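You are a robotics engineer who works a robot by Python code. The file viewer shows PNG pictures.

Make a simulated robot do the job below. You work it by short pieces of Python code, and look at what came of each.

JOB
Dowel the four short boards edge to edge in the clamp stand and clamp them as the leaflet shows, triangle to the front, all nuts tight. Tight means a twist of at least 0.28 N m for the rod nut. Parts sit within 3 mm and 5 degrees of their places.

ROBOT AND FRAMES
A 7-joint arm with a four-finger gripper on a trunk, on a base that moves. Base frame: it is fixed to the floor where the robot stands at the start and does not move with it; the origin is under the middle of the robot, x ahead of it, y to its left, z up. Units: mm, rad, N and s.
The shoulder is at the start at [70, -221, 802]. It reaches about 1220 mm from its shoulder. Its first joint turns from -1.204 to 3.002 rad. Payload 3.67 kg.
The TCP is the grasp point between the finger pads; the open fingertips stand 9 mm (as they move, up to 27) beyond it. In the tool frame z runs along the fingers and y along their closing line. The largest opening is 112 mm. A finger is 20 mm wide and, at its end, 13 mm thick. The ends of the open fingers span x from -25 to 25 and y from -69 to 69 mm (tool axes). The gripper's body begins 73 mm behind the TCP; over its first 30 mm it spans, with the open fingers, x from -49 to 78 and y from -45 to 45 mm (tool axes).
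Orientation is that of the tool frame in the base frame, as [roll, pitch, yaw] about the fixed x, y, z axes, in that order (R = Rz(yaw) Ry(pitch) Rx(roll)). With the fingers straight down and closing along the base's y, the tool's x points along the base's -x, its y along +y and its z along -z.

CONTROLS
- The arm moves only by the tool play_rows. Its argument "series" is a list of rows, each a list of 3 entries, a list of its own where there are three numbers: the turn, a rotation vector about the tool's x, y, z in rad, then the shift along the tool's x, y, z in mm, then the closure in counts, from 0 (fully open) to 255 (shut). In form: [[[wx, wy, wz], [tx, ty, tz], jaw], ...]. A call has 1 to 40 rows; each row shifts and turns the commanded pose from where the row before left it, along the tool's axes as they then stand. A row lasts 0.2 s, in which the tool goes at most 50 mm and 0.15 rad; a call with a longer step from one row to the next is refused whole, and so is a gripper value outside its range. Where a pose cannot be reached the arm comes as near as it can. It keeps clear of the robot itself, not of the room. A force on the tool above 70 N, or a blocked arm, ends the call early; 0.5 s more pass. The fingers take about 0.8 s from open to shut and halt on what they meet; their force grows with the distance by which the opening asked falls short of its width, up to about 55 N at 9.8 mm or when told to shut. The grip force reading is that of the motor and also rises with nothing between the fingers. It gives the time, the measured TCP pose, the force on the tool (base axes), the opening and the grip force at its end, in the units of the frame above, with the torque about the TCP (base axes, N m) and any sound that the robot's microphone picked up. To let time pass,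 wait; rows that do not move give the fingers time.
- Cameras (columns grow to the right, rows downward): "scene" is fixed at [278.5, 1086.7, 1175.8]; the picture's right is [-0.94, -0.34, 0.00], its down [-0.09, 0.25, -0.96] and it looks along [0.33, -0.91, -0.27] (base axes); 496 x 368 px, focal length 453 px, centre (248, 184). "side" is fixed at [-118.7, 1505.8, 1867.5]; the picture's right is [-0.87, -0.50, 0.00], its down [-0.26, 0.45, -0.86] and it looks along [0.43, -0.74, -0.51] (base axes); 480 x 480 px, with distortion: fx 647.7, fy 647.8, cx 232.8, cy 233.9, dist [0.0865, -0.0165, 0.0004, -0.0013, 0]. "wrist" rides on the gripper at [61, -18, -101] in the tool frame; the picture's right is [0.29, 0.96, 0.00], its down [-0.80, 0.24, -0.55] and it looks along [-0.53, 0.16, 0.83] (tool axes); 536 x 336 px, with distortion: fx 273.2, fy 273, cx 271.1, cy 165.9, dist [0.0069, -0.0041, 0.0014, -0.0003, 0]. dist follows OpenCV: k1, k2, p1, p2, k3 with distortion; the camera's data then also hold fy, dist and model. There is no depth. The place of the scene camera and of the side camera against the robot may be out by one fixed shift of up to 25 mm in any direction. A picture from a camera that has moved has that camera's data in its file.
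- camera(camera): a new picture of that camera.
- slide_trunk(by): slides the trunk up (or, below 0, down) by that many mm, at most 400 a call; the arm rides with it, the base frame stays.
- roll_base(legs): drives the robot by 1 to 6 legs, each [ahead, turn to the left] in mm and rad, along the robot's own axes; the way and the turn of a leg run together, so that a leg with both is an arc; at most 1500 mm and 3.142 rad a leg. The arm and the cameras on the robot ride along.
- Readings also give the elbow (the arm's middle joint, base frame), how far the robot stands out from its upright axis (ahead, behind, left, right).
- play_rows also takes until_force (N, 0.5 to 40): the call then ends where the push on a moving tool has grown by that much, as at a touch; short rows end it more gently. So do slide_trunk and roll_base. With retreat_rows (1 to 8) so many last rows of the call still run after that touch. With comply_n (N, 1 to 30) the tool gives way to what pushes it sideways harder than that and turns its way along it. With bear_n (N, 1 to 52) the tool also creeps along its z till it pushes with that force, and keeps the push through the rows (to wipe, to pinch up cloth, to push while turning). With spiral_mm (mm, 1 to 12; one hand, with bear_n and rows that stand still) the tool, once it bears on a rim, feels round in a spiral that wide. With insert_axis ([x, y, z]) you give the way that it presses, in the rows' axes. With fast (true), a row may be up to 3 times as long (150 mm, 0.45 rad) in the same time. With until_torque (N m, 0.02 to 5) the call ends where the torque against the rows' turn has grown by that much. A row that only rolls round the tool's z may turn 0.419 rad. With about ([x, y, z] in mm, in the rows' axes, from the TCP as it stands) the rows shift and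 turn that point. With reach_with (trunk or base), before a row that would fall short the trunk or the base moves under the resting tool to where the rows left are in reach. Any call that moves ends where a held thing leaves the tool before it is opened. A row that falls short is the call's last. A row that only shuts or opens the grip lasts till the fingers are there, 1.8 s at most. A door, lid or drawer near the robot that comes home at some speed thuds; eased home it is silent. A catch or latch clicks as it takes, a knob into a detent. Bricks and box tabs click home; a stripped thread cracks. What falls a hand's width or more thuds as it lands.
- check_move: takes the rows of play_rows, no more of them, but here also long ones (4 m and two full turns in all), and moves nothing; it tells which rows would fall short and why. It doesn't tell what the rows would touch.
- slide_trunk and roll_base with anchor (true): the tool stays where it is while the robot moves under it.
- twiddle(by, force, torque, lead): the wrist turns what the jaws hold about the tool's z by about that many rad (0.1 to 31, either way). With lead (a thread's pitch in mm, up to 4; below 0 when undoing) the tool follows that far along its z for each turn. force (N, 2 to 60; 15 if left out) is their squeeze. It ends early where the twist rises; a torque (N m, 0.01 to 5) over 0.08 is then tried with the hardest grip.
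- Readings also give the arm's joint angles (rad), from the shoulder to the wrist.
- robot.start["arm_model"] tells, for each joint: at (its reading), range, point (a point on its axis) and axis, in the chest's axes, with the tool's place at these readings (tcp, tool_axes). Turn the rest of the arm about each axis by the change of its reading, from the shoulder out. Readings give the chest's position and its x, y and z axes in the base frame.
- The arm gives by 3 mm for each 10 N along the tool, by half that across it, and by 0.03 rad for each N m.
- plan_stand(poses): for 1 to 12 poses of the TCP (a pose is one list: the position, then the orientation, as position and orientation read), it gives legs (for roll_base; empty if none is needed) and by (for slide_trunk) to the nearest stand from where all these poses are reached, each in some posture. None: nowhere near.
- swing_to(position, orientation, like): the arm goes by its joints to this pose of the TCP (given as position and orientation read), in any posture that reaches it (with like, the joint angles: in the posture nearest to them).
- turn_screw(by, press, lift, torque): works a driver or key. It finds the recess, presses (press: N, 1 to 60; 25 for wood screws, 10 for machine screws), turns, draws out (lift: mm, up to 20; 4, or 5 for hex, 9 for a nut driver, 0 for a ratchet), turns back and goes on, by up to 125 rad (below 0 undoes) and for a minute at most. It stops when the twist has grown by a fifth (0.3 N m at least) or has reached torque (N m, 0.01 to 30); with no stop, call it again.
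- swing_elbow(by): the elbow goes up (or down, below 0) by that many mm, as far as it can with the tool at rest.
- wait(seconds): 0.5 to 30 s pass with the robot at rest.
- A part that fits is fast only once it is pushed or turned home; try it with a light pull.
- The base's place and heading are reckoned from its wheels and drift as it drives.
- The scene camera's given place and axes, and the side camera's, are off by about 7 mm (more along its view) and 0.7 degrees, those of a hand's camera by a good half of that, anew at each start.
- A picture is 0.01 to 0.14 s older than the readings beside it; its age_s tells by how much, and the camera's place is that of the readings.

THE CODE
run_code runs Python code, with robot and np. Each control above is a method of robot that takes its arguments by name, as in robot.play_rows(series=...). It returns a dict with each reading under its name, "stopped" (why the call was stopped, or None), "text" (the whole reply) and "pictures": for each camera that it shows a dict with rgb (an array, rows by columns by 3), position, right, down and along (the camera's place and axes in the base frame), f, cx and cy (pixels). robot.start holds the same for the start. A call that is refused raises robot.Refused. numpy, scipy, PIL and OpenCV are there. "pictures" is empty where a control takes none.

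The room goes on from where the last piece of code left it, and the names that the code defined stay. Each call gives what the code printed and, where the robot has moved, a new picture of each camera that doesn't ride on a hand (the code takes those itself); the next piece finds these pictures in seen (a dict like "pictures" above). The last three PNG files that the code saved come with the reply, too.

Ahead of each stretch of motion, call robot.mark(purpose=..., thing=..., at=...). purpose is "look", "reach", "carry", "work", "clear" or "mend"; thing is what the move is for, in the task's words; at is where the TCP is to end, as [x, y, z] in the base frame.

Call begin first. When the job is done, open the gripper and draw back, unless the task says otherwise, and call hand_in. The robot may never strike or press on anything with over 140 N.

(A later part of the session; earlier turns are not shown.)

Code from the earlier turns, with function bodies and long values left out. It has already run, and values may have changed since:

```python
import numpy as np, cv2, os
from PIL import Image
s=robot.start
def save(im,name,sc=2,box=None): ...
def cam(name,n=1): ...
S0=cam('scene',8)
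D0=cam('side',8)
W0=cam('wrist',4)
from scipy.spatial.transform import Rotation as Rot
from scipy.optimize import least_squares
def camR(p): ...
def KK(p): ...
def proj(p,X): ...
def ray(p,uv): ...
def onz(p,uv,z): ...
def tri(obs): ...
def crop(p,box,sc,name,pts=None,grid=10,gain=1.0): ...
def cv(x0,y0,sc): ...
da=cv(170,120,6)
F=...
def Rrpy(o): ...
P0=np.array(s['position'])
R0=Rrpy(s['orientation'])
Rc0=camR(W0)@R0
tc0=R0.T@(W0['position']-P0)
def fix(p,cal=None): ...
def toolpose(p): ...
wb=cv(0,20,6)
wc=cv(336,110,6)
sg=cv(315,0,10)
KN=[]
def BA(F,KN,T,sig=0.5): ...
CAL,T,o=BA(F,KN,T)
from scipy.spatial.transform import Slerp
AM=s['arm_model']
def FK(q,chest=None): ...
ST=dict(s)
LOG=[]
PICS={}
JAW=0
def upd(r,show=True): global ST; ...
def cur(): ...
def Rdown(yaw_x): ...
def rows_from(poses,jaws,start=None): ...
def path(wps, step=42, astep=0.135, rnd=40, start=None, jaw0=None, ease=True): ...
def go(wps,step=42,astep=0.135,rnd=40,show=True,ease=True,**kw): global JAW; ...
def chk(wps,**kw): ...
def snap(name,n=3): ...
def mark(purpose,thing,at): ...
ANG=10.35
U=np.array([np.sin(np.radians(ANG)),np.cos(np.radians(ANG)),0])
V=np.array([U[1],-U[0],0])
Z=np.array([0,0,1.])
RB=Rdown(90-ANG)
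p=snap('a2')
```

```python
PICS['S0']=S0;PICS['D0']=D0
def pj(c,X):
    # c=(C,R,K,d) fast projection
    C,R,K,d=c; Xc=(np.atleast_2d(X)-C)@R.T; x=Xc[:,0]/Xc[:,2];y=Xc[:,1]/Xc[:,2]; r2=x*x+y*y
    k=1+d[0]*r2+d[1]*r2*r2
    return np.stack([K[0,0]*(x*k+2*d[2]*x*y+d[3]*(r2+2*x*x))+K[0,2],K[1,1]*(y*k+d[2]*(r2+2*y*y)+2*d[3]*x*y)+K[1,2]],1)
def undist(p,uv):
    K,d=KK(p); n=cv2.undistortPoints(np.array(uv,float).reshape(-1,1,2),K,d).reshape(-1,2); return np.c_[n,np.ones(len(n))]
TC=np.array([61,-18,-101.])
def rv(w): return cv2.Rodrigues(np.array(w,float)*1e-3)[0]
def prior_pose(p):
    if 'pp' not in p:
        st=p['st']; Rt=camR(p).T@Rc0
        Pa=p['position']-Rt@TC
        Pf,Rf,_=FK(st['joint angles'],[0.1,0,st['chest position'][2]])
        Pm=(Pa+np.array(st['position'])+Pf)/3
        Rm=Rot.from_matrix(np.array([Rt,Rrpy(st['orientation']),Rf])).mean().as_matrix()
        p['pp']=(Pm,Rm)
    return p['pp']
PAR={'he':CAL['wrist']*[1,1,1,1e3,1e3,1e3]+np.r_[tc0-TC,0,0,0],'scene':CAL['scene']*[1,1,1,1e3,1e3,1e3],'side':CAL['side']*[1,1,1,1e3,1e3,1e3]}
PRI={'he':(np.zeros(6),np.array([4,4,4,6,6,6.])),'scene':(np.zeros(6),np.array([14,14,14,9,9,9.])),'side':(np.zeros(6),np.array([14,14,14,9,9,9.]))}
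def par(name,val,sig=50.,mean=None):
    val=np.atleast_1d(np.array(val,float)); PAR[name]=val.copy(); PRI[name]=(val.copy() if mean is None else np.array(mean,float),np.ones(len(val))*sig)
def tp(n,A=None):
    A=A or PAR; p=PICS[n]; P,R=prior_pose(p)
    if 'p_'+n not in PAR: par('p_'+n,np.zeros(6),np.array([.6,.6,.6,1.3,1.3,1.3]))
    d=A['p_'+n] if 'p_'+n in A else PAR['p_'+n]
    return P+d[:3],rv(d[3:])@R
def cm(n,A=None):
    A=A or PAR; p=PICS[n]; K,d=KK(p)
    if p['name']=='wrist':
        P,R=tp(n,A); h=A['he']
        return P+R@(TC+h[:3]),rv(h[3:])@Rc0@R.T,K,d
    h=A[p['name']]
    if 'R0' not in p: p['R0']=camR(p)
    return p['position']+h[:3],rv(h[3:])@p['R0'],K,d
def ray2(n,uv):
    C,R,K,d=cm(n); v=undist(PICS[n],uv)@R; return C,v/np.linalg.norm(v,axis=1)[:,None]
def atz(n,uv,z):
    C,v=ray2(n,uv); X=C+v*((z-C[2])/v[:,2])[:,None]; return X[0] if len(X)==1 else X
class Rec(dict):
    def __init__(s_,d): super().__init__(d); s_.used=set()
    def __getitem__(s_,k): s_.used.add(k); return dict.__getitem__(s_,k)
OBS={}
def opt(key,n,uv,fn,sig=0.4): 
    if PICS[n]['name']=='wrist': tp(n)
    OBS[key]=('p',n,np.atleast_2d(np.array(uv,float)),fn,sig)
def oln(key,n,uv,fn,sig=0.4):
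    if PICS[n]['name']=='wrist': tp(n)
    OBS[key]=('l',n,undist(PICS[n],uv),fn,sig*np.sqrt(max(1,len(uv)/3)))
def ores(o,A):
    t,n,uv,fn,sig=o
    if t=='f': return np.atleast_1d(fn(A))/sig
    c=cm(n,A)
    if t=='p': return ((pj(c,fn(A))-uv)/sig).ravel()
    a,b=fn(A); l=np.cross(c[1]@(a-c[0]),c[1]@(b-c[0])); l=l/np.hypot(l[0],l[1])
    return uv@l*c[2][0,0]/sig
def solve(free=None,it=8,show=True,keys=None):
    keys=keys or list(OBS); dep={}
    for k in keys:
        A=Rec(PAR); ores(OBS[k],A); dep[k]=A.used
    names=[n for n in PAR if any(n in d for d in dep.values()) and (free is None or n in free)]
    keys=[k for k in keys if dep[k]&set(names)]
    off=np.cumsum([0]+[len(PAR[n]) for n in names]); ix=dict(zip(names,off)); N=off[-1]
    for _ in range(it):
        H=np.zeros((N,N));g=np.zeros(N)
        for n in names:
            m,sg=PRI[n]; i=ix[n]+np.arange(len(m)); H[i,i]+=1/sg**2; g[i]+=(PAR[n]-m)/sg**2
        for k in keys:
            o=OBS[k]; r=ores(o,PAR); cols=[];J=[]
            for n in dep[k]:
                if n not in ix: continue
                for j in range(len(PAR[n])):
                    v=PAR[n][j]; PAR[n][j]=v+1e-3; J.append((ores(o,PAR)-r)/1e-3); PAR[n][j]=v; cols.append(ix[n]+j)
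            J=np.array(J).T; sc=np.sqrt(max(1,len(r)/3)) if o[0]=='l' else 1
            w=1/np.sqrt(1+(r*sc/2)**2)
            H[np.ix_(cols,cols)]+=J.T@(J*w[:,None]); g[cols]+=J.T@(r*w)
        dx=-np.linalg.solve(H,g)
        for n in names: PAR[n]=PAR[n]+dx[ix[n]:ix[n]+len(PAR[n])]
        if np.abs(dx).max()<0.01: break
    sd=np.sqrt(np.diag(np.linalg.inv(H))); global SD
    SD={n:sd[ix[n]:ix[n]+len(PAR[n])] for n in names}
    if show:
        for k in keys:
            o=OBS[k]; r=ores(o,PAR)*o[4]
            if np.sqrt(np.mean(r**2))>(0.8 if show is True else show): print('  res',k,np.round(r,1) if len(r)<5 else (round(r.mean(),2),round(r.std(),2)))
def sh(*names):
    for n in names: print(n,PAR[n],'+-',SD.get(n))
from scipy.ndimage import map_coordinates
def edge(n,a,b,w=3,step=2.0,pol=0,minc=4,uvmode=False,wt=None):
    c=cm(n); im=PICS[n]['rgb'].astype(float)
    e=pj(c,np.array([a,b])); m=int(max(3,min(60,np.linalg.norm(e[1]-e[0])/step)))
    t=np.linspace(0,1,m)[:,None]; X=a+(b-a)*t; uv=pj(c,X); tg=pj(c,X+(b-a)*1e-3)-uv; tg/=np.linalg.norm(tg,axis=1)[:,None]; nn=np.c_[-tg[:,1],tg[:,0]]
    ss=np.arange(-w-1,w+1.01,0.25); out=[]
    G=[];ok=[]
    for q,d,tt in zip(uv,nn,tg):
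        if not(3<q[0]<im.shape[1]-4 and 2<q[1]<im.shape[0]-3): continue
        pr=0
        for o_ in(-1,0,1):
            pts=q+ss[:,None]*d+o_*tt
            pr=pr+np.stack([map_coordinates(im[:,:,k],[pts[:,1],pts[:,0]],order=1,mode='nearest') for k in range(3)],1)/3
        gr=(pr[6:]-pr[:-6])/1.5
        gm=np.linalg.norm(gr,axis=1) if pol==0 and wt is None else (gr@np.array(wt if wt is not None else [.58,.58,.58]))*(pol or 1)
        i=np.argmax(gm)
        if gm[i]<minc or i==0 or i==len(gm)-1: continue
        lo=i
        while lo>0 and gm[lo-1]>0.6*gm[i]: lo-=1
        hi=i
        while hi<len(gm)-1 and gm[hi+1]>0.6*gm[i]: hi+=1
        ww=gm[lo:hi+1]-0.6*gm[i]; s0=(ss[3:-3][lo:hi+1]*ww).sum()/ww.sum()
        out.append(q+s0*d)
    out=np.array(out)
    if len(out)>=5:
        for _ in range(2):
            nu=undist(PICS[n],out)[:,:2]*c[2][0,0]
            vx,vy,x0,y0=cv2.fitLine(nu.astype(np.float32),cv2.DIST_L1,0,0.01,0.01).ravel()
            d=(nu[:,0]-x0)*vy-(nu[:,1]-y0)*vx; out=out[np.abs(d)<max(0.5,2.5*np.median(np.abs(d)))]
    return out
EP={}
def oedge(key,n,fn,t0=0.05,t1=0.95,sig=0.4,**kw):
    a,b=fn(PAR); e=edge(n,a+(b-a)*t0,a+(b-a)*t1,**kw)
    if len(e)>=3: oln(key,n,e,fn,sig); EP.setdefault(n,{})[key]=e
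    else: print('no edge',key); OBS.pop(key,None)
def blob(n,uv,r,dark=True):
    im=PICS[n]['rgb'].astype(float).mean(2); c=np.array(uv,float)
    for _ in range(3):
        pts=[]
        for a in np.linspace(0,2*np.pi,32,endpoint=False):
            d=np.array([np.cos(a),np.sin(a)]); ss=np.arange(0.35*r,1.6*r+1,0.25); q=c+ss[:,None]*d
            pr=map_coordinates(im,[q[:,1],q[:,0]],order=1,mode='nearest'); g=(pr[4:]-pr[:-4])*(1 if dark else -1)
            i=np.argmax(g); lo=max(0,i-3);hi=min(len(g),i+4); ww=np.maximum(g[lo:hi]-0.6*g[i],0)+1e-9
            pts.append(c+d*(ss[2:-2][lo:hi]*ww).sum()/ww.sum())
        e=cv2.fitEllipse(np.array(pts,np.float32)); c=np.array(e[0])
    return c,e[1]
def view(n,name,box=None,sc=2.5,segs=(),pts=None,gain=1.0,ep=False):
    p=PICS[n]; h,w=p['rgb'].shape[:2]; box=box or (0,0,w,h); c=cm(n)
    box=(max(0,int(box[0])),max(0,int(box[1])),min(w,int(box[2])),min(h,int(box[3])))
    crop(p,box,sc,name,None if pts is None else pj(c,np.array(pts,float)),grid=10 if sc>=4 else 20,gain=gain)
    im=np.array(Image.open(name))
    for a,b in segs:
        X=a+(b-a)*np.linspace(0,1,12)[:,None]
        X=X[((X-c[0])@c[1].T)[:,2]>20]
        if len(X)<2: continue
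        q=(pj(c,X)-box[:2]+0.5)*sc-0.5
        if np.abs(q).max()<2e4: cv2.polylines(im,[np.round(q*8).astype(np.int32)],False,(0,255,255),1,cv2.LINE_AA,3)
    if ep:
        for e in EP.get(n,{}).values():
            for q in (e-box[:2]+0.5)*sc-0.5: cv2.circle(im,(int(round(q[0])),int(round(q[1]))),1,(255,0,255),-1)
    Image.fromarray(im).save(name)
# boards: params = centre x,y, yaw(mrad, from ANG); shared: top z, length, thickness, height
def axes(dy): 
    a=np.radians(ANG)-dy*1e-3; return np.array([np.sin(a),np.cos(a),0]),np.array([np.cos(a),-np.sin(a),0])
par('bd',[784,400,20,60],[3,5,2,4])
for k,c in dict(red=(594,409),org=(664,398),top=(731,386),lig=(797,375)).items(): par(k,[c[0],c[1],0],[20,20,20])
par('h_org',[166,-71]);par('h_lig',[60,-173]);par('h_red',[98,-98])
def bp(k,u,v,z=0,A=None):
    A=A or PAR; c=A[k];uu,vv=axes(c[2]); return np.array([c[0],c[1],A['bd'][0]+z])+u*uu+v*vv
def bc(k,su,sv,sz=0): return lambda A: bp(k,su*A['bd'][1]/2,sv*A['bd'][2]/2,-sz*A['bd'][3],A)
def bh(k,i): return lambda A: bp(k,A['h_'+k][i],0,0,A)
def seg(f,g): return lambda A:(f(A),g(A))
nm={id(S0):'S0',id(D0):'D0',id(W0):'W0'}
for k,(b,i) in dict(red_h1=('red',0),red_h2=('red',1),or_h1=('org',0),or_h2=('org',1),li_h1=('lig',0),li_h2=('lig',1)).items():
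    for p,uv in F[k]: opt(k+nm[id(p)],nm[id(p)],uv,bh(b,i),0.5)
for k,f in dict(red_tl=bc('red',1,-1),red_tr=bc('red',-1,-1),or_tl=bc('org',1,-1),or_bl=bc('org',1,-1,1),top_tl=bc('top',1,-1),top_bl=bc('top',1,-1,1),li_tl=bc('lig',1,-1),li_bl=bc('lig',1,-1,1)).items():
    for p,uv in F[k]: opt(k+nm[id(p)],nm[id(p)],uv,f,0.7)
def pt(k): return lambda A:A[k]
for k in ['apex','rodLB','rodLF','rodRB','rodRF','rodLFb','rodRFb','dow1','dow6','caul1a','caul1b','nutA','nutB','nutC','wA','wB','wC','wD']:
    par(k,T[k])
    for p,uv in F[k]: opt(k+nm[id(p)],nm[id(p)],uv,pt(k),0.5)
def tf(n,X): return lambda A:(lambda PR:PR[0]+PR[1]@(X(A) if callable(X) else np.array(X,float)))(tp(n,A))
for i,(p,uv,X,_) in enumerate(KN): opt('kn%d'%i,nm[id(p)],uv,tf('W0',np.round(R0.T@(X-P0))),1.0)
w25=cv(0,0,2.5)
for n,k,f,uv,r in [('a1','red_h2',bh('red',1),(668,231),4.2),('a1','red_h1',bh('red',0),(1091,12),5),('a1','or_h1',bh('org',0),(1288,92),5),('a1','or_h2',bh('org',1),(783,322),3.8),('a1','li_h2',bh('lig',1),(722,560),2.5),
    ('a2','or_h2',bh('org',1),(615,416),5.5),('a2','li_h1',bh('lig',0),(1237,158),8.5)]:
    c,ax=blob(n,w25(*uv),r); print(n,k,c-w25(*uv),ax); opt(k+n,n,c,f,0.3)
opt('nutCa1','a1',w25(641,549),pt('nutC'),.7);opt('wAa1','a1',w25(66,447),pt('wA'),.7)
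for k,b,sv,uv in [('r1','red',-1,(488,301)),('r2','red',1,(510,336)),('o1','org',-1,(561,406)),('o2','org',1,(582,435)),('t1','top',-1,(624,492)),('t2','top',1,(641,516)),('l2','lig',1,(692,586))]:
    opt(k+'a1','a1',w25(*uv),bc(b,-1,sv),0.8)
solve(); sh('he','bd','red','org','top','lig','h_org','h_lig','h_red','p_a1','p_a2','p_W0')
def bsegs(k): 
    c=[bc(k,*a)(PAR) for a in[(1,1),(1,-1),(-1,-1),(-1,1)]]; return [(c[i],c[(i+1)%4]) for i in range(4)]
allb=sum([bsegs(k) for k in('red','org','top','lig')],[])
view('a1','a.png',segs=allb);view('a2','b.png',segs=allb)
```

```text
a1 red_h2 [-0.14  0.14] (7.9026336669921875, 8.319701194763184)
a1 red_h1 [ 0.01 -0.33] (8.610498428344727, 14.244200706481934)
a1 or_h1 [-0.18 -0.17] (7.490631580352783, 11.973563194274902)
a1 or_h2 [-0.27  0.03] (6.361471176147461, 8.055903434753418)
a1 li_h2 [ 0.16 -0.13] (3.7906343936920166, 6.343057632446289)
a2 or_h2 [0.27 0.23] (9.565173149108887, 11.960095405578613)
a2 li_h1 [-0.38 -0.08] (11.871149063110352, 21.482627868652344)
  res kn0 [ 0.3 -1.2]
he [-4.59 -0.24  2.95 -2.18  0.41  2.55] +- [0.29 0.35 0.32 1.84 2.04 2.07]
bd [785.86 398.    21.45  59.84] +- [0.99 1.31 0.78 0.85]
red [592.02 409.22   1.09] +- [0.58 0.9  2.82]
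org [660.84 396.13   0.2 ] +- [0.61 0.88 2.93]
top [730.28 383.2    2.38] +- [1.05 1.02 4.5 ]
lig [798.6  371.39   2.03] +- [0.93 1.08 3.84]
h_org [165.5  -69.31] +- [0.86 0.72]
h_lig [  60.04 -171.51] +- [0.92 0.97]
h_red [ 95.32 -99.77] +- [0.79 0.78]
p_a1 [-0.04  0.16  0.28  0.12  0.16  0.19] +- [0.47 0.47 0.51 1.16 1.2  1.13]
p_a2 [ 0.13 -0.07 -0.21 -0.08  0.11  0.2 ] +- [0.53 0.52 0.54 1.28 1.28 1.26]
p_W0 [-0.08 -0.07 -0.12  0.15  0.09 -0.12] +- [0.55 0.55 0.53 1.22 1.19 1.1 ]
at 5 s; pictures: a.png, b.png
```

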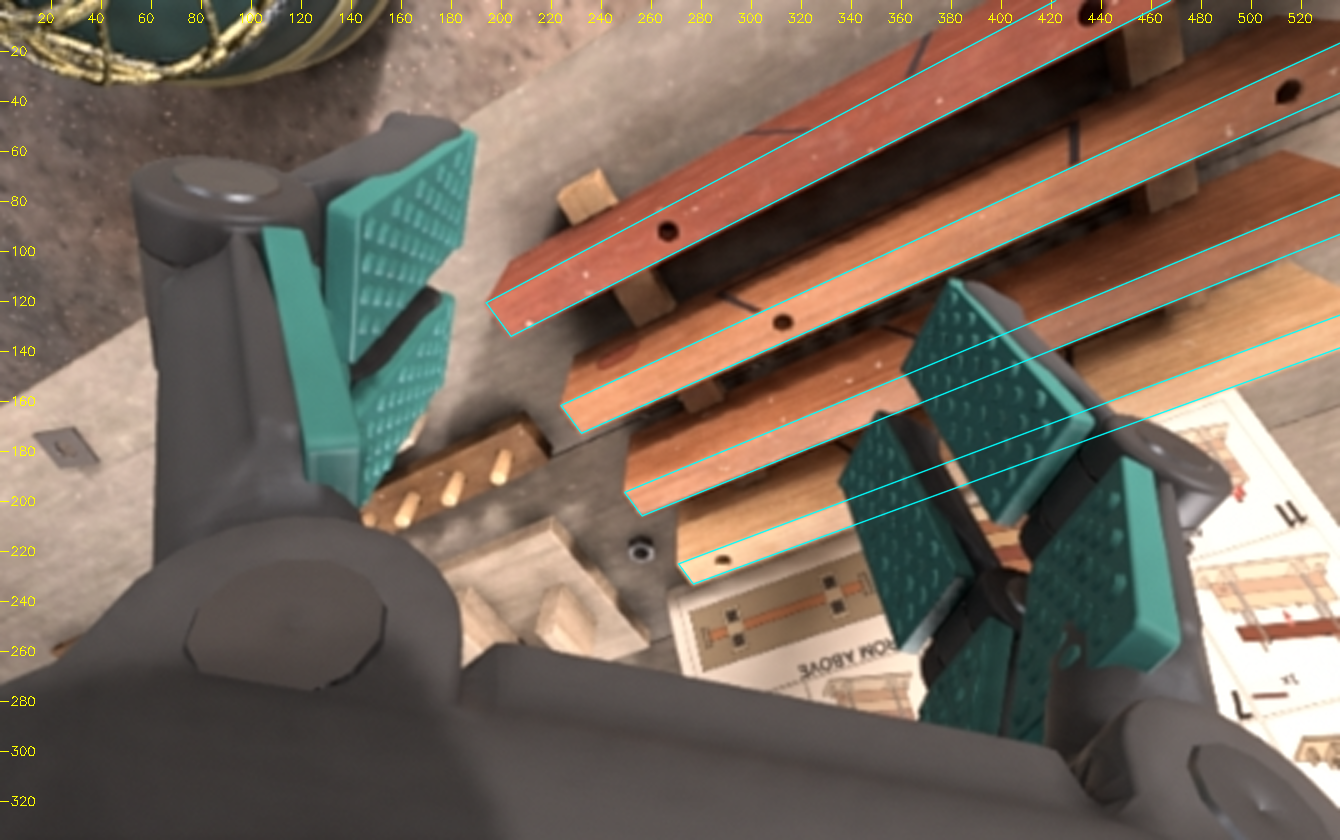

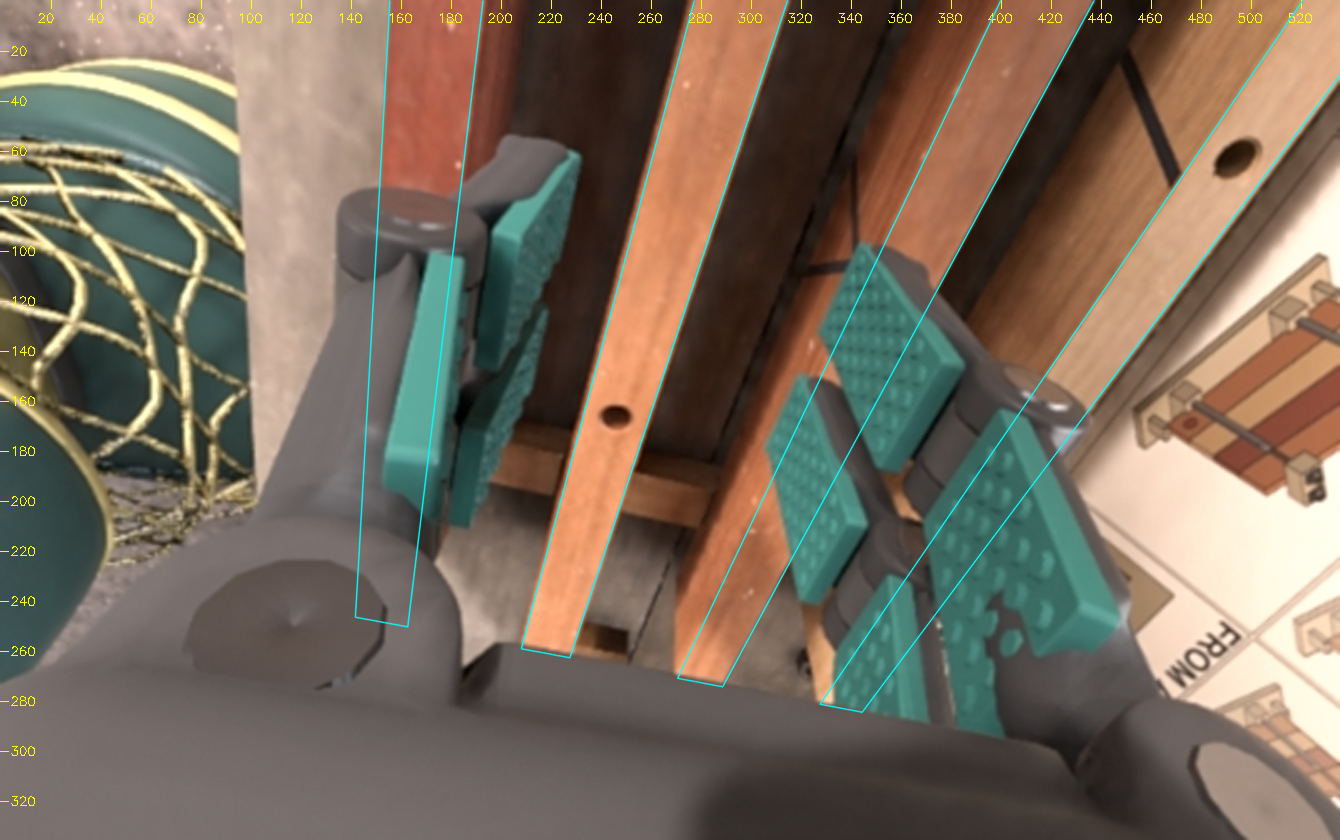

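```python
def blong(k,sv,sz=0): return seg(bc(k,1,sv,sz),bc(k,-1,sv,sz))
def bend(k,su): return seg(bc(k,su,1),bc(k,su,-1))
oedge('e1','a2',blong('org',1),0.33,0.97);oedge('e2','a2',blong('org',-1),0.33,0.97)
oedge('e3','a2',blong('red',-1),0.35,0.48);oedge('e4','a2',blong('red',1),0.35,0.46)
oedge('e5','a2',blong('top',1),0.33,0.49);oedge('e6','a2',blong('lig',1),0.28,0.5);oedge('e6b','a2',blong('lig',-1),0.28,0.47)
oedge('e7','a1',blong('red',1),0.22,0.7);oedge('e8','a1',blong('org',1),0.1,0.45);oedge('e8b','a1',blong('org',1),0.72,.98);oedge('e9','a1',blong('top',1),0.05,0.4);oedge('e9b','a1',blong('top',1),0.68,0.98)
oedge('e10','a1',blong('lig',1),0.72,0.98)
for k in('red','org','top','lig'): oedge('end'+k,'a1',bend(k,-1),0.15,0.85,step=1)
for k in('red','org','top'): oedge('endW'+k,'W0',bend(k,-1),0.15,0.85,step=1,w=2)
for k in('org','top','lig'): oedge('endWl'+k,'W0',bend(k,1),0.15,0.85,step=1,w=2)
# pads
par('pad',[25,5],0.3)
for n,op in(('W0',111.8),('a1',85.6),('a2',52.4)): par('tip_'+n,[op/2,9 if n=='W0' else 20],[0.4,0.5 if n=='W0' else 10])
def padc(n,sx,i,sy,dz=0): return tf(n,lambda A:np.array([sx*A['pad'][i],sy*A['tip_'+n][0],A['tip_'+n][1]+dz]))
for i in range(8): del OBS['kn%d'%i]
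order=[(1,0,-1),(1,1,-1),(-1,1,-1),(-1,0,-1),(1,0,1),(1,1,1),(-1,1,1),(-1,0,1)]
for i,o_ in enumerate(order): opt('padW%d'%i,'W0',KN[i][1],padc('W0',*o_),1.0)
for o_,uv in zip(order,[(477,133),(462,245),(454,297),(444,383),(953,279),(902,369),(878,412),(838,483)]): opt('pada1%s'%(o_,),'a1',w25(*uv),padc('a1',*o_),1.0)
for o_,uv in zip(order,[(581,154),None,(549,309),None,(861,243),(819,334),(799,376),(766,445)]):
    if uv: opt('pada2%s'%(o_,),'a2',w25(*uv),padc('a2',*o_),1.0)
solve(); sh('he','bd','red','org','top','lig','h_org','h_lig','h_red','pad','tip_W0','tip_a1','tip_a2','p_a2')
def padsegs(n): 
    o=[]
    for sy in(1,-1):
        for sx in(1,-1):
            o+=[(padc(n,sx,0,sy)(PAR),padc(n,sx,1,sy)(PAR)),(padc(n,sx,0,sy)(PAR),padc(n,sx,0,sy,-36)(PAR)),(padc(n,sx,1,sy)(PAR),padc(n,sx,1,sy,-36)(PAR))]
    return o
view('a2','b.png',(150,40,420,260),5,segs=padsegs('a2'),ep=True)
P,R=tp('a2'); print(P,Rot.from_matrix(R@RB.T).as_rotvec()*1e3)
```

```text
no edge endWlorg
  res li_tlD0 [-0.9 -0.7]
  res kn17 [-1.2  0.5]
  res r1a1 [-1.5  0.7]
  res pada2(-1, 0, 1) [-0.3  1.3]
he [-5.11  0.23  3.2  -4.93  2.87  4.59] +- [0.35 0.28 0.67 1.6  1.7  1.66]
bd [784.74 400.74  22.34  59.5 ] +- [0.91 0.94 0.15 0.81]
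red [591.8  408.71   1.94] +- [0.51 0.66 2.45]
org [660.54 395.96   1.39] +- [0.56 0.68 2.15]
top [729.71 383.23   3.08] +- [0.69 0.73 2.81]
lig [798.72 371.2    1.99] +- [0.85 0.83 3.08]
h_org [165.28 -69.72] +- [0.67 0.5 ]
h_lig [  59.95 -172.07] +- [0.61 0.68]
h_red [  95.5  -100.04] +- [0.56 0.53]
pad [24.67  5.16] +- [0.17 0.14]
tip_W0 [55.85  8.96] +- [0.28 0.47]
tip_a1 [42.88 19.35] +- [0.24 0.67]
tip_a2 [26.38 25.46] +- [0.22 0.76]
p_a2 [ 0.21 -0.21 -0.37 -0.11  0.6   0.8 ] +- [0.51 0.51 0.5  1.26 1.25 1.13]
[663.26 398.5  879.74] [-0.61  1.   -3.21]
at 5 s; pictures: b.png
```

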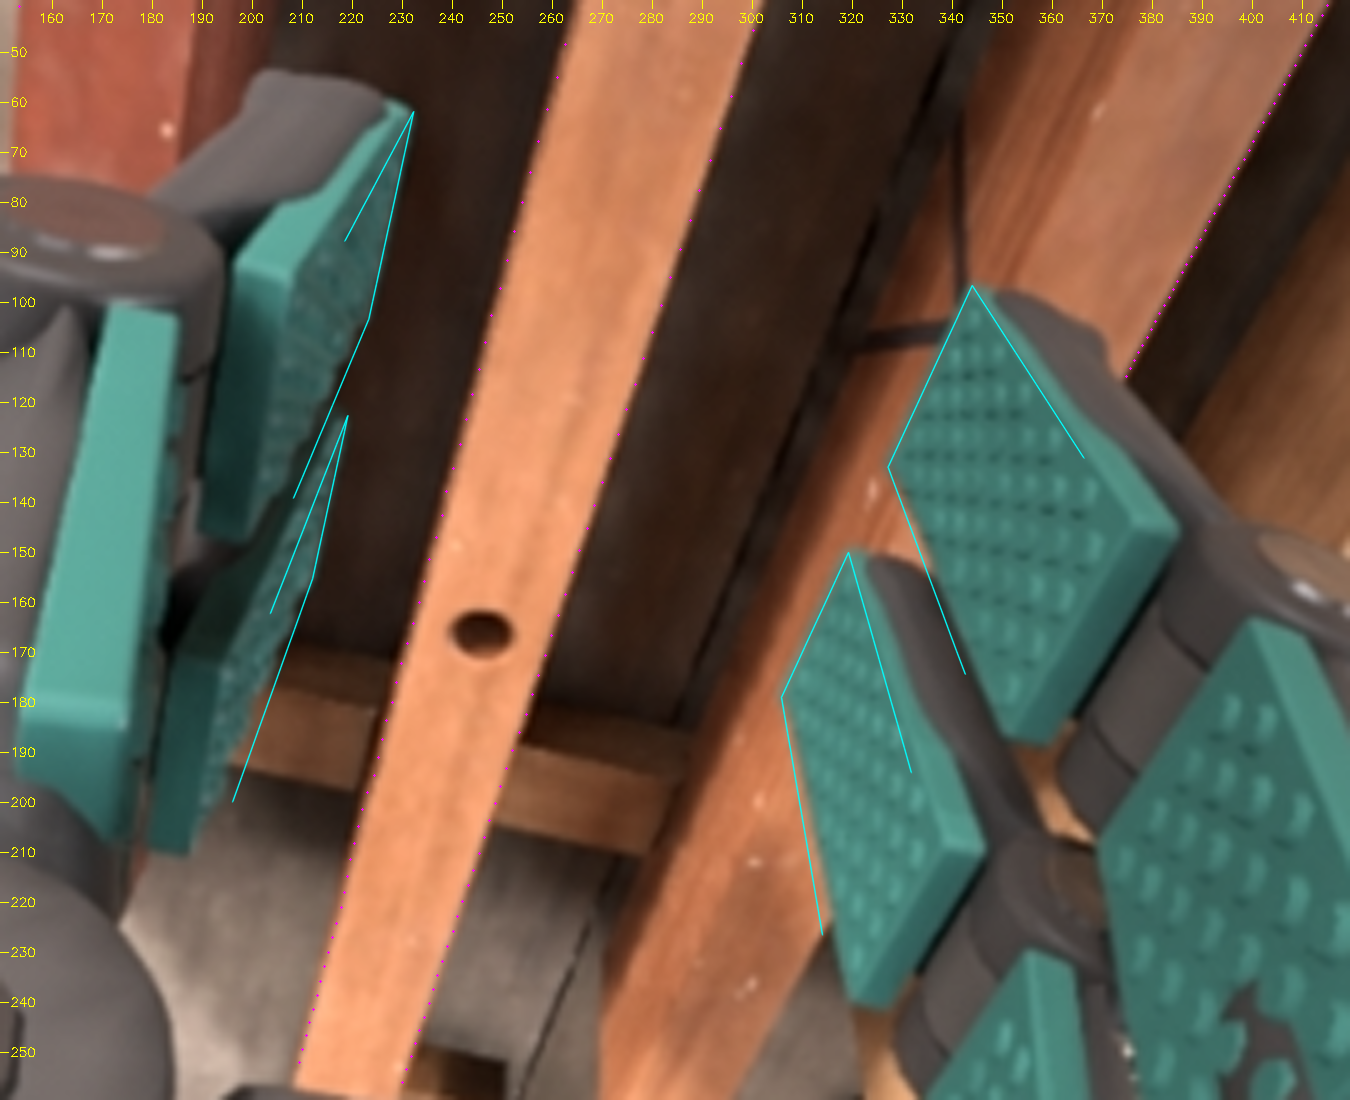

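```python
BP=None
def readpose():
    Pf,Rf,_=FK(ST['joint angles'],[0.1,0,ST['chest position'][2]])
    return (np.array(ST['position'])+Pf)/2, Rot.from_matrix(np.array([Rrpy(ST['orientation']),Rf])).mean().as_matrix()
def cur(): return BP if BP is not None else readpose()
def setb(n):
    global BP; BP=tp(n)
def go(wps,step=42,astep=0.135,rnd=40,show=True,ease=True,keep=True,tail=0,**kw):
    global JAW,BP
    poses,jaws=path(wps,step,astep,rnd,ease=ease)
    rows=rows_from(poses,jaws); rows+=[[[0,0,0],[0,0,0],rows[-1][2]]]*tail
    for i in range(0,len(rows),40):
        r=robot.play_rows(series=rows[i:i+40],**kw); upd(r,show)
        JAW=rows[min(i+39,len(rows)-1)][2]
        if r['stopped']: break
    P,R=readpose(); e=P-poses[-1][0]; er=Rot.from_matrix(R@poses[-1][1].T).as_rotvec()*1000
    BP=poses[-1] if (not r['stopped'] and np.linalg.norm(e)<2.5 and np.linalg.norm(er)<12 and 'bear_n' not in kw) else (P,R)
    if show: print('  err',e,er,'rows',len(rows))
    return r
def grip(j,n=1):
    global JAW
    r=robot.play_rows(series=[[[0,0,0],[0,0,0],j]]*n); JAW=j; upd(r); return r
def Ryaw(dy): return Rdown(90-ANG+np.degrees(dy*1e-3))
setb('a2')
c=bp('org',0,0); tgt=np.array([c[0],c[1],781])
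mark('reach','bottom board',tgt)
go([(tgt+[0,0,60],Ryaw(PAR['org'][2]),145),(tgt,None,150)],step=35)
p=snap('a3')
grip(255)
p=snap('a4')
view('a3','a.png',segs=allb);view('a4','b.png',segs=allb)
```

```text
t 6.4 P [661.1, 394.2, 781.2] O [-3.141, 0.001, 1.395] F [0.3, 0.4, -0.2] M [0.0, -0.02, -0.01] open 47.2 0.0 
  q [2.152, -0.267, 1.223, 1.161, 2.297, 1.396, -0.136] elb [489.6, -50.4, 1064.6] chest 802.9 stop None ["joints allow a turn about the tool's z of: [1.047, -2.967]"]
  err [ 0.48 -1.82  0.27] [-1.05  0.7   3.07] rows 4
t 7.6 P [661.4, 394.4, 781.1] O [-3.139, 0.001, 1.395] F [-0.6, -0.2, 1.0] M [0.0, -0.01, -0.03] open 22.0 54.6 
  q [2.152, -0.267, 1.225, 1.159, 2.299, 1.398, -0.138] elb [486.3, -48.4, 1060.0] chest 802.9 stop None ['mean force: [-0.21, -0.05, 0.08]', "joints allow a turn about the tool's z of: [1.047, -2.967]"]
at 8 s; pictures: scene, side, a.png, b.png
```

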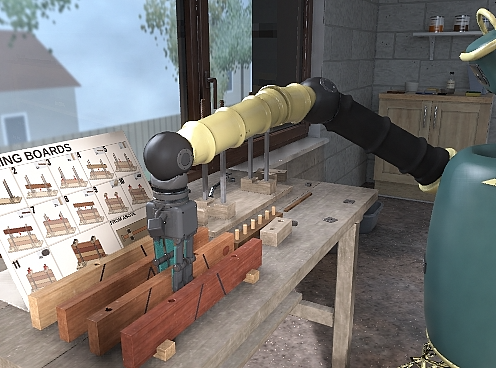

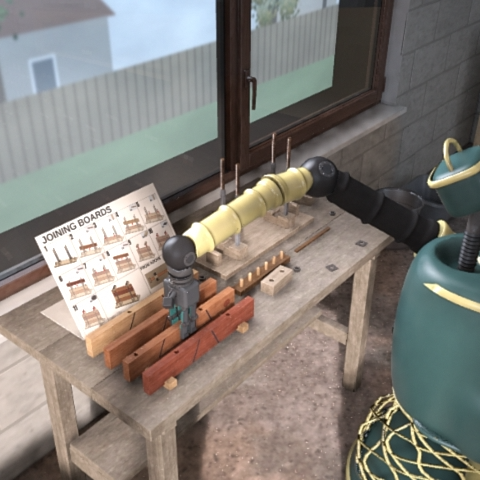

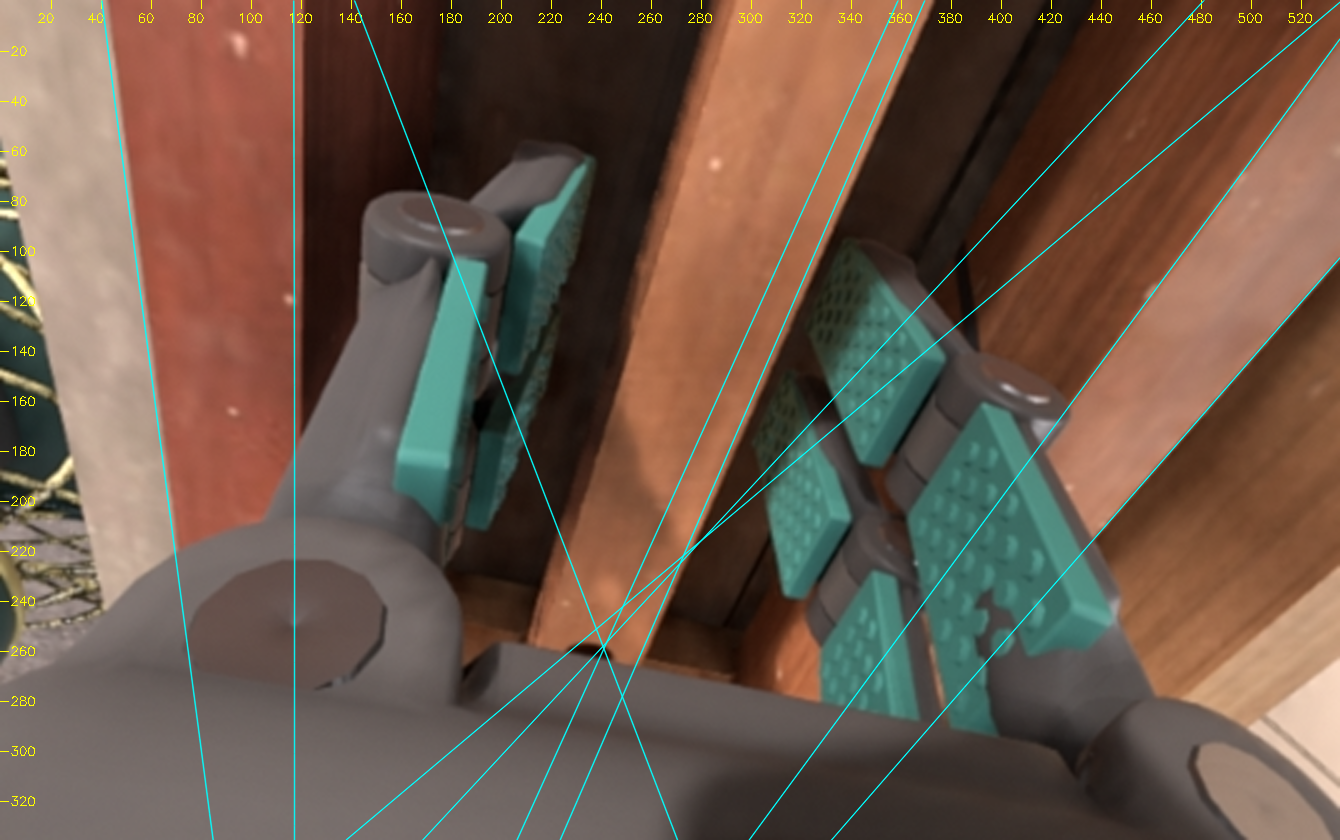

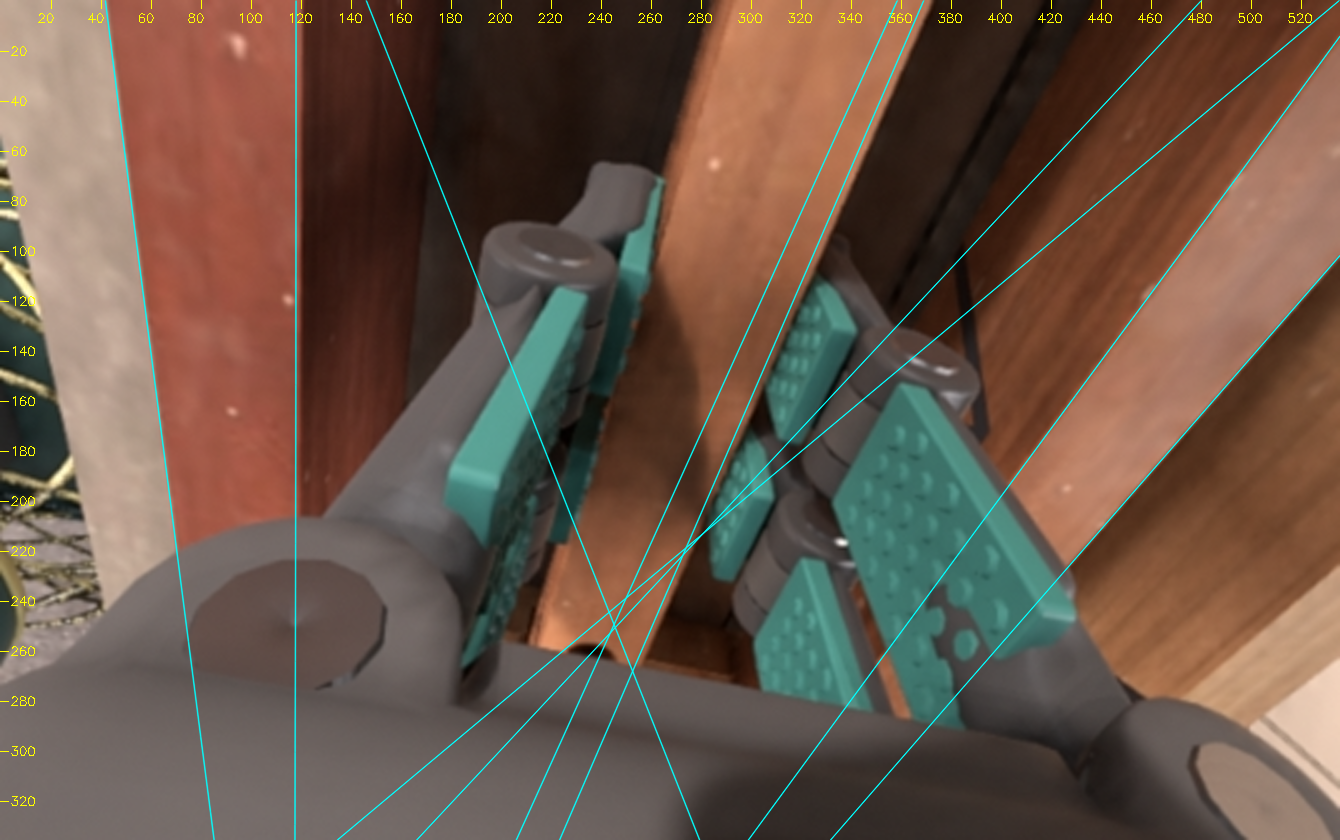

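```python
def clipseg(n,a,b,m=200):
    c=cm(n); X=a+(b-a)*np.linspace(0,1,m)[:,None]; Xc=(X-c[0])@c[1].T
    ok=(Xc[:,2]>20)&(np.hypot(Xc[:,0],Xc[:,1])<1.4*Xc[:,2]); return X[ok]
def view(n,name,box=None,sc=2.5,segs=(),pts=None,gain=1.0,ep=False):
    p=PICS[n]; h,w=p['rgb'].shape[:2]; box=box or (0,0,w,h); c=cm(n)
    box=(max(0,int(box[0])),max(0,int(box[1])),min(w,int(box[2])),min(h,int(box[3])))
    crop(p,box,sc,name,None if pts is None else pj(c,np.array(pts,float)),grid=10 if sc>=4 else 20,gain=gain)
    im=np.array(Image.open(name))
    for a,b in segs:
        X=clipseg(n,a,b,60)
        if len(X)<2: continue
        q=(pj(c,X)-box[:2]+0.5)*sc-0.5
        cv2.polylines(im,[np.round(q*8).astype(np.int32)],False,(0,255,255),1,cv2.LINE_AA,3)
    if ep:
        for e in EP.get(n,{}).values():
            for q in (e-box[:2]+0.5)*sc-0.5: cv2.circle(im,(int(round(q[0])),int(round(q[1]))),1,(255,0,255),-1)
    Image.fromarray(im).save(name)
def oedge(key,n,fn,t0=0.05,t1=0.95,sig=0.4,rows=None,cols=None,**kw):
    a,b=fn(PAR); X=clipseg(n,a+(b-a)*t0,a+(b-a)*t1); uv=pj(cm(n),X) if len(X) else np.zeros((0,2))
    h,w=PICS[n]['rgb'].shape[:2]; rows=rows or (3,h-4); cols=cols or (4,w-5)
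    X=X[(uv[:,1]>rows[0])&(uv[:,1]<rows[1])&(uv[:,0]>cols[0])&(uv[:,0]<cols[1])]
    e=edge(n,X[0],X[-1],**kw) if len(X)>2 else []
    if len(e)>=3: oln(key,n,e,fn,sig); EP.setdefault(n,{})[key]=e
    else: print('no edge',key); OBS.pop(key,None)
def speck(n,uv,r=3,sgn=1):
    im=PICS[n]['rgb'].astype(float)[:,:,1:].mean(2)*sgn; c=np.array(uv,float)
    for _ in range(3):
        x0,y0=np.round(c).astype(int); w=im[y0-r:y0+r+1,x0-r:x0+r+1]; bg=np.median(np.r_[w[0],w[-1],w[:,0],w[:,-1]]); w=np.maximum(w-bg-0.35*(w.max()-bg),0)
        yy,xx=np.mgrid[y0-r:y0+r+1,x0-r:x0+r+1]; c=np.array([(w*xx).sum(),(w*yy).sum()])/w.sum()
    return c
for i,uv in enumerate([(457,165),(686,86),(433,5)]):
    X=atz('a2',w25(*uv),784.7); print(X,pj(cm('a3'),X)*2.5)
for i,(u2,u3,r3) in enumerate([((457,165),(288,299),4),((686,86),(715,163),4)]):
    c2=speck('a2',w25(*u2)); c3=speck('a3',w25(*u3),r3); par('sp%d'%i,atz('a2',c2,784.7)[:2])
    f=(lambda i:lambda A:np.r_[A['sp%d'%i],A['bd'][0]])(i)
    opt('sp%d_2'%i,'a2',c2,f,0.4);opt('sp%d_3'%i,'a3',c3,f,0.5)
oedge('a3e1','a3',blong('org',1),0,1,rows=(3,255),w=6);oedge('a3e2','a3',blong('red',-1),0,1,rows=(3,215),w=6);oedge('a3e3','a3',blong('red',1),0,1,rows=(3,165),w=6)
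oedge('a3e4','a3',blong('top',1),0,1,rows=(100,215),w=6)
solve(); sh('he','bd','org','p_a2','p_a3')
P,R=tp('a3'); print(P,R.T@(bp('org',0,0)-P),Rot.from_matrix(R@RB.T).as_rotvec()*1e3)
print(speck('a3',w25(715,163),4),speck('a4',w25(715,163),4),speck('a4',w25(288,299),4),speck('a3',w25(288,299),4))
view('a3','a.png',segs=allb,ep=True)
mark('carry','bottom board',[742,-155,835])
r=upd(robot.slide_trunk(by=260)); BP=None
p=snap('a5'); view('a5','b.png')
```

```text
[600.15 404.73 784.7 ] [[283.2  292.67]]
[659.87 431.19 784.7 ] [[708.96 158.73]]
[596.89 442.05 784.7 ] [[192.34  -3.4 ]]
  res kn17 [-1.2  0.4]
  res r1a1 [-1.5  0.7]
  res e2 (np.float64(0.84), np.float64(0.45))
  res pada2(-1, 0, 1) [-0.3  1.3]
he [-5.08  0.18  3.31 -4.33  2.74  4.23] +- [0.33 0.26 0.66 1.44 1.53 1.6 ]
bd [785.04 400.63  22.15  59.45] +- [0.78 0.81 0.11 0.8 ]
org [660.95 395.78   0.43] +- [0.43 0.62 2.05]
p_a2 [ 0.42 -0.42 -0.15 -0.08  0.65  1.13] +- [0.4  0.41 0.4  1.26 1.22 1.08]
p_a3 [-0.46  0.35 -0.35 -0.14 -0.12  0.19] +- [0.39 0.41 0.43 1.24 1.18 1.12]
[660.89 394.2  780.69] [ 1.55 -0.21 -4.35] [-1.35  0.75  5.25]
[285.57  65.13] [285.31  65.15] [114.99 119.46] [115.38 119.34]
t 11.3 P [660.3, 395.6, 1041.7] O [-3.139, 0.001, 1.395] F [0.5, 0.3, -2.6] M [0.02, 0.0, 0.0] open 22.0 55.0 
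  q [2.159, -0.271, 1.218, 1.155, 2.309, 1.396, -0.143] elb [487.2, -49.7, 1321.5] chest 1059.6 stop None []
at 11 s; pictures: scene, side, a.png, b.png
```

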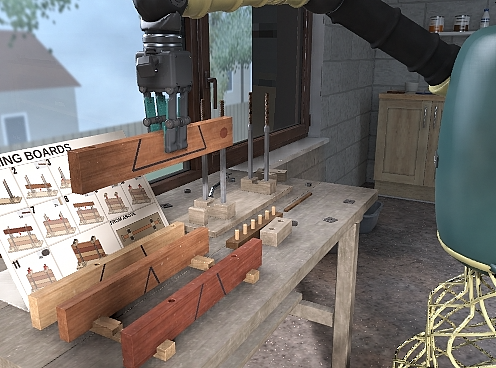

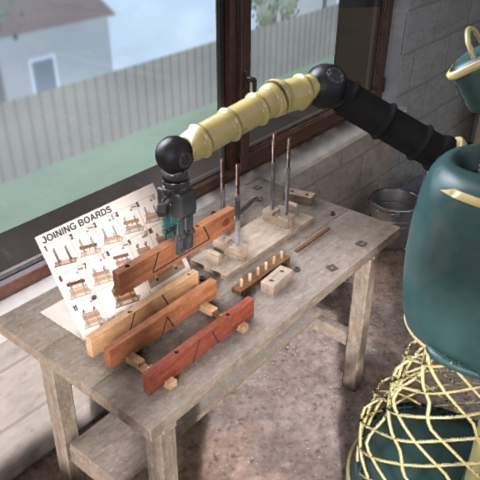

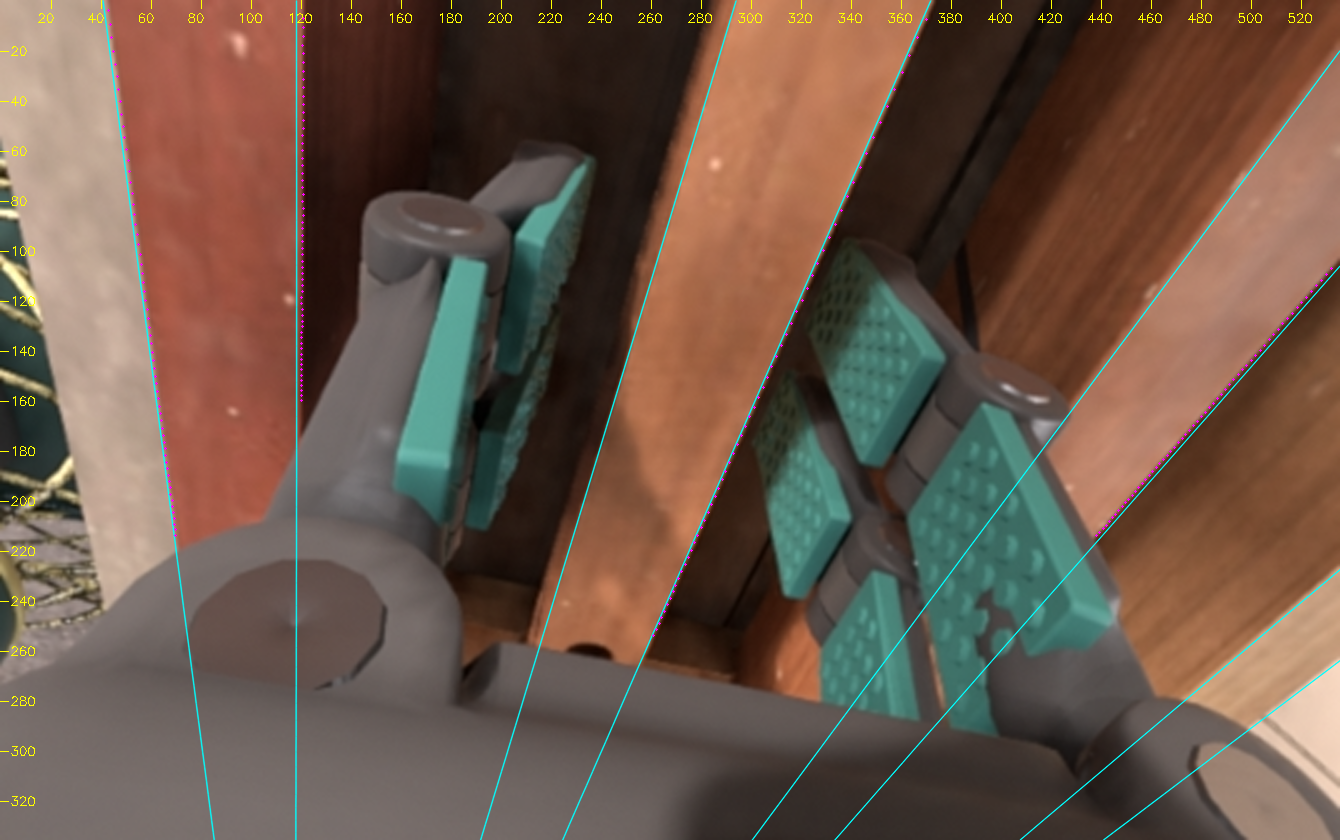

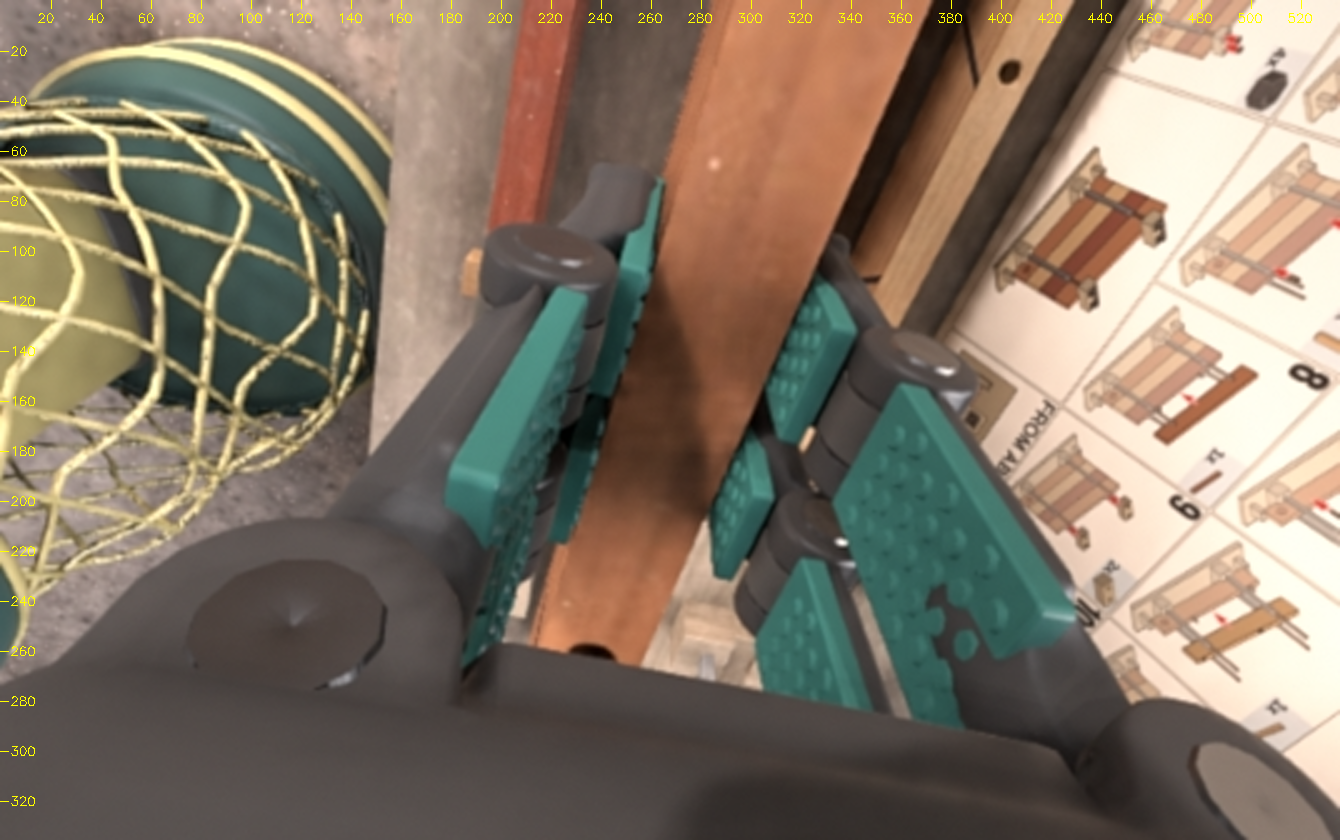

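```python
print(FK(ST['joint angles'],[0.1,0,1062.7])[0],toolpose(PICS['a5'])[0],ST['chest position'],ST['trunk travel left (down, up)'])
CH=1062.7
def readpose():
    Pf,Rf,_=FK(ST['joint angles'],[0.1,0,CH])
    return (np.array(ST['position'])+Pf)/2, Rot.from_matrix(np.array([Rrpy(ST['orientation']),Rf])).mean().as_matrix()
def prior_pose(p):
    if 'pp' not in p:
        st=p['st']; Rt=camR(p).T@Rc0
        Pa=p['position']-Rt@TC
        Pf,Rf,_=FK(st['joint angles'],[0.1,0,p.get('CH',CH)])
        p['pp']=((Pa+np.array(st['position'])+Pf)/3,Rot.from_matrix(np.array([Rt,Rrpy(st['orientation']),Rf])).mean().as_matrix())
    return p['pp']
prior_pose(PICS['a4']) ; PICS['a5'].pop('pp',None); PAR.pop('p_a5',None)
SC=np.mean([PAR[k] for k in('rodLB','rodLF','rodRB','rodRF')],0); print(SC,[PAR[k] for k in('rodLB','rodLF','rodRB','rodRF')])
SC[2]=0
go([([660,330,1130],RB),(SC+150*U-115*V+1135*Z,RB)],rnd=60)
p=snap('a6'); view('a6','a.png')
print(toolpose(p)[0],FK(ST['joint angles'],[0.1,0,CH])[0])
```

```text
[ 660.71  395.42 1044.16] [ 661.58  394.88 1043.27] [0.4, 0.2, 1059.6] [-510.0, 330.0]
[ 739.98 -156.18 1056.62] [array([ 792.75,  -33.87, 1055.92]), array([ 734.67,  -25.19, 1056.59]), array([ 743.16, -282.65, 1057.43]), array([ 689.35, -283.01, 1056.55])]
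t 14.4 P [653.8, 10.3, 1134.9] O [3.139, -0.003, 1.389] F [-0.3, 0.8, -3.2] M [0.01, -0.04, -0.01] open 22.0 54.6 
  q [2.353, 0.438, 1.166, 1.765, 2.25, 1.438, -0.253] elb [425.8, -411.6, 1393.6] chest 1061.6 stop None ["joints allow a turn about the tool's z of: [3.665, -2.967]"]
  err [-0.   -1.27 -0.19] [ 2.69 -4.05 -2.04] rows 13
[ 654.62    9.23 1134.79] [ 653.81   11.24 1134.73]
at 14 s; pictures: scene, side, a.png
```

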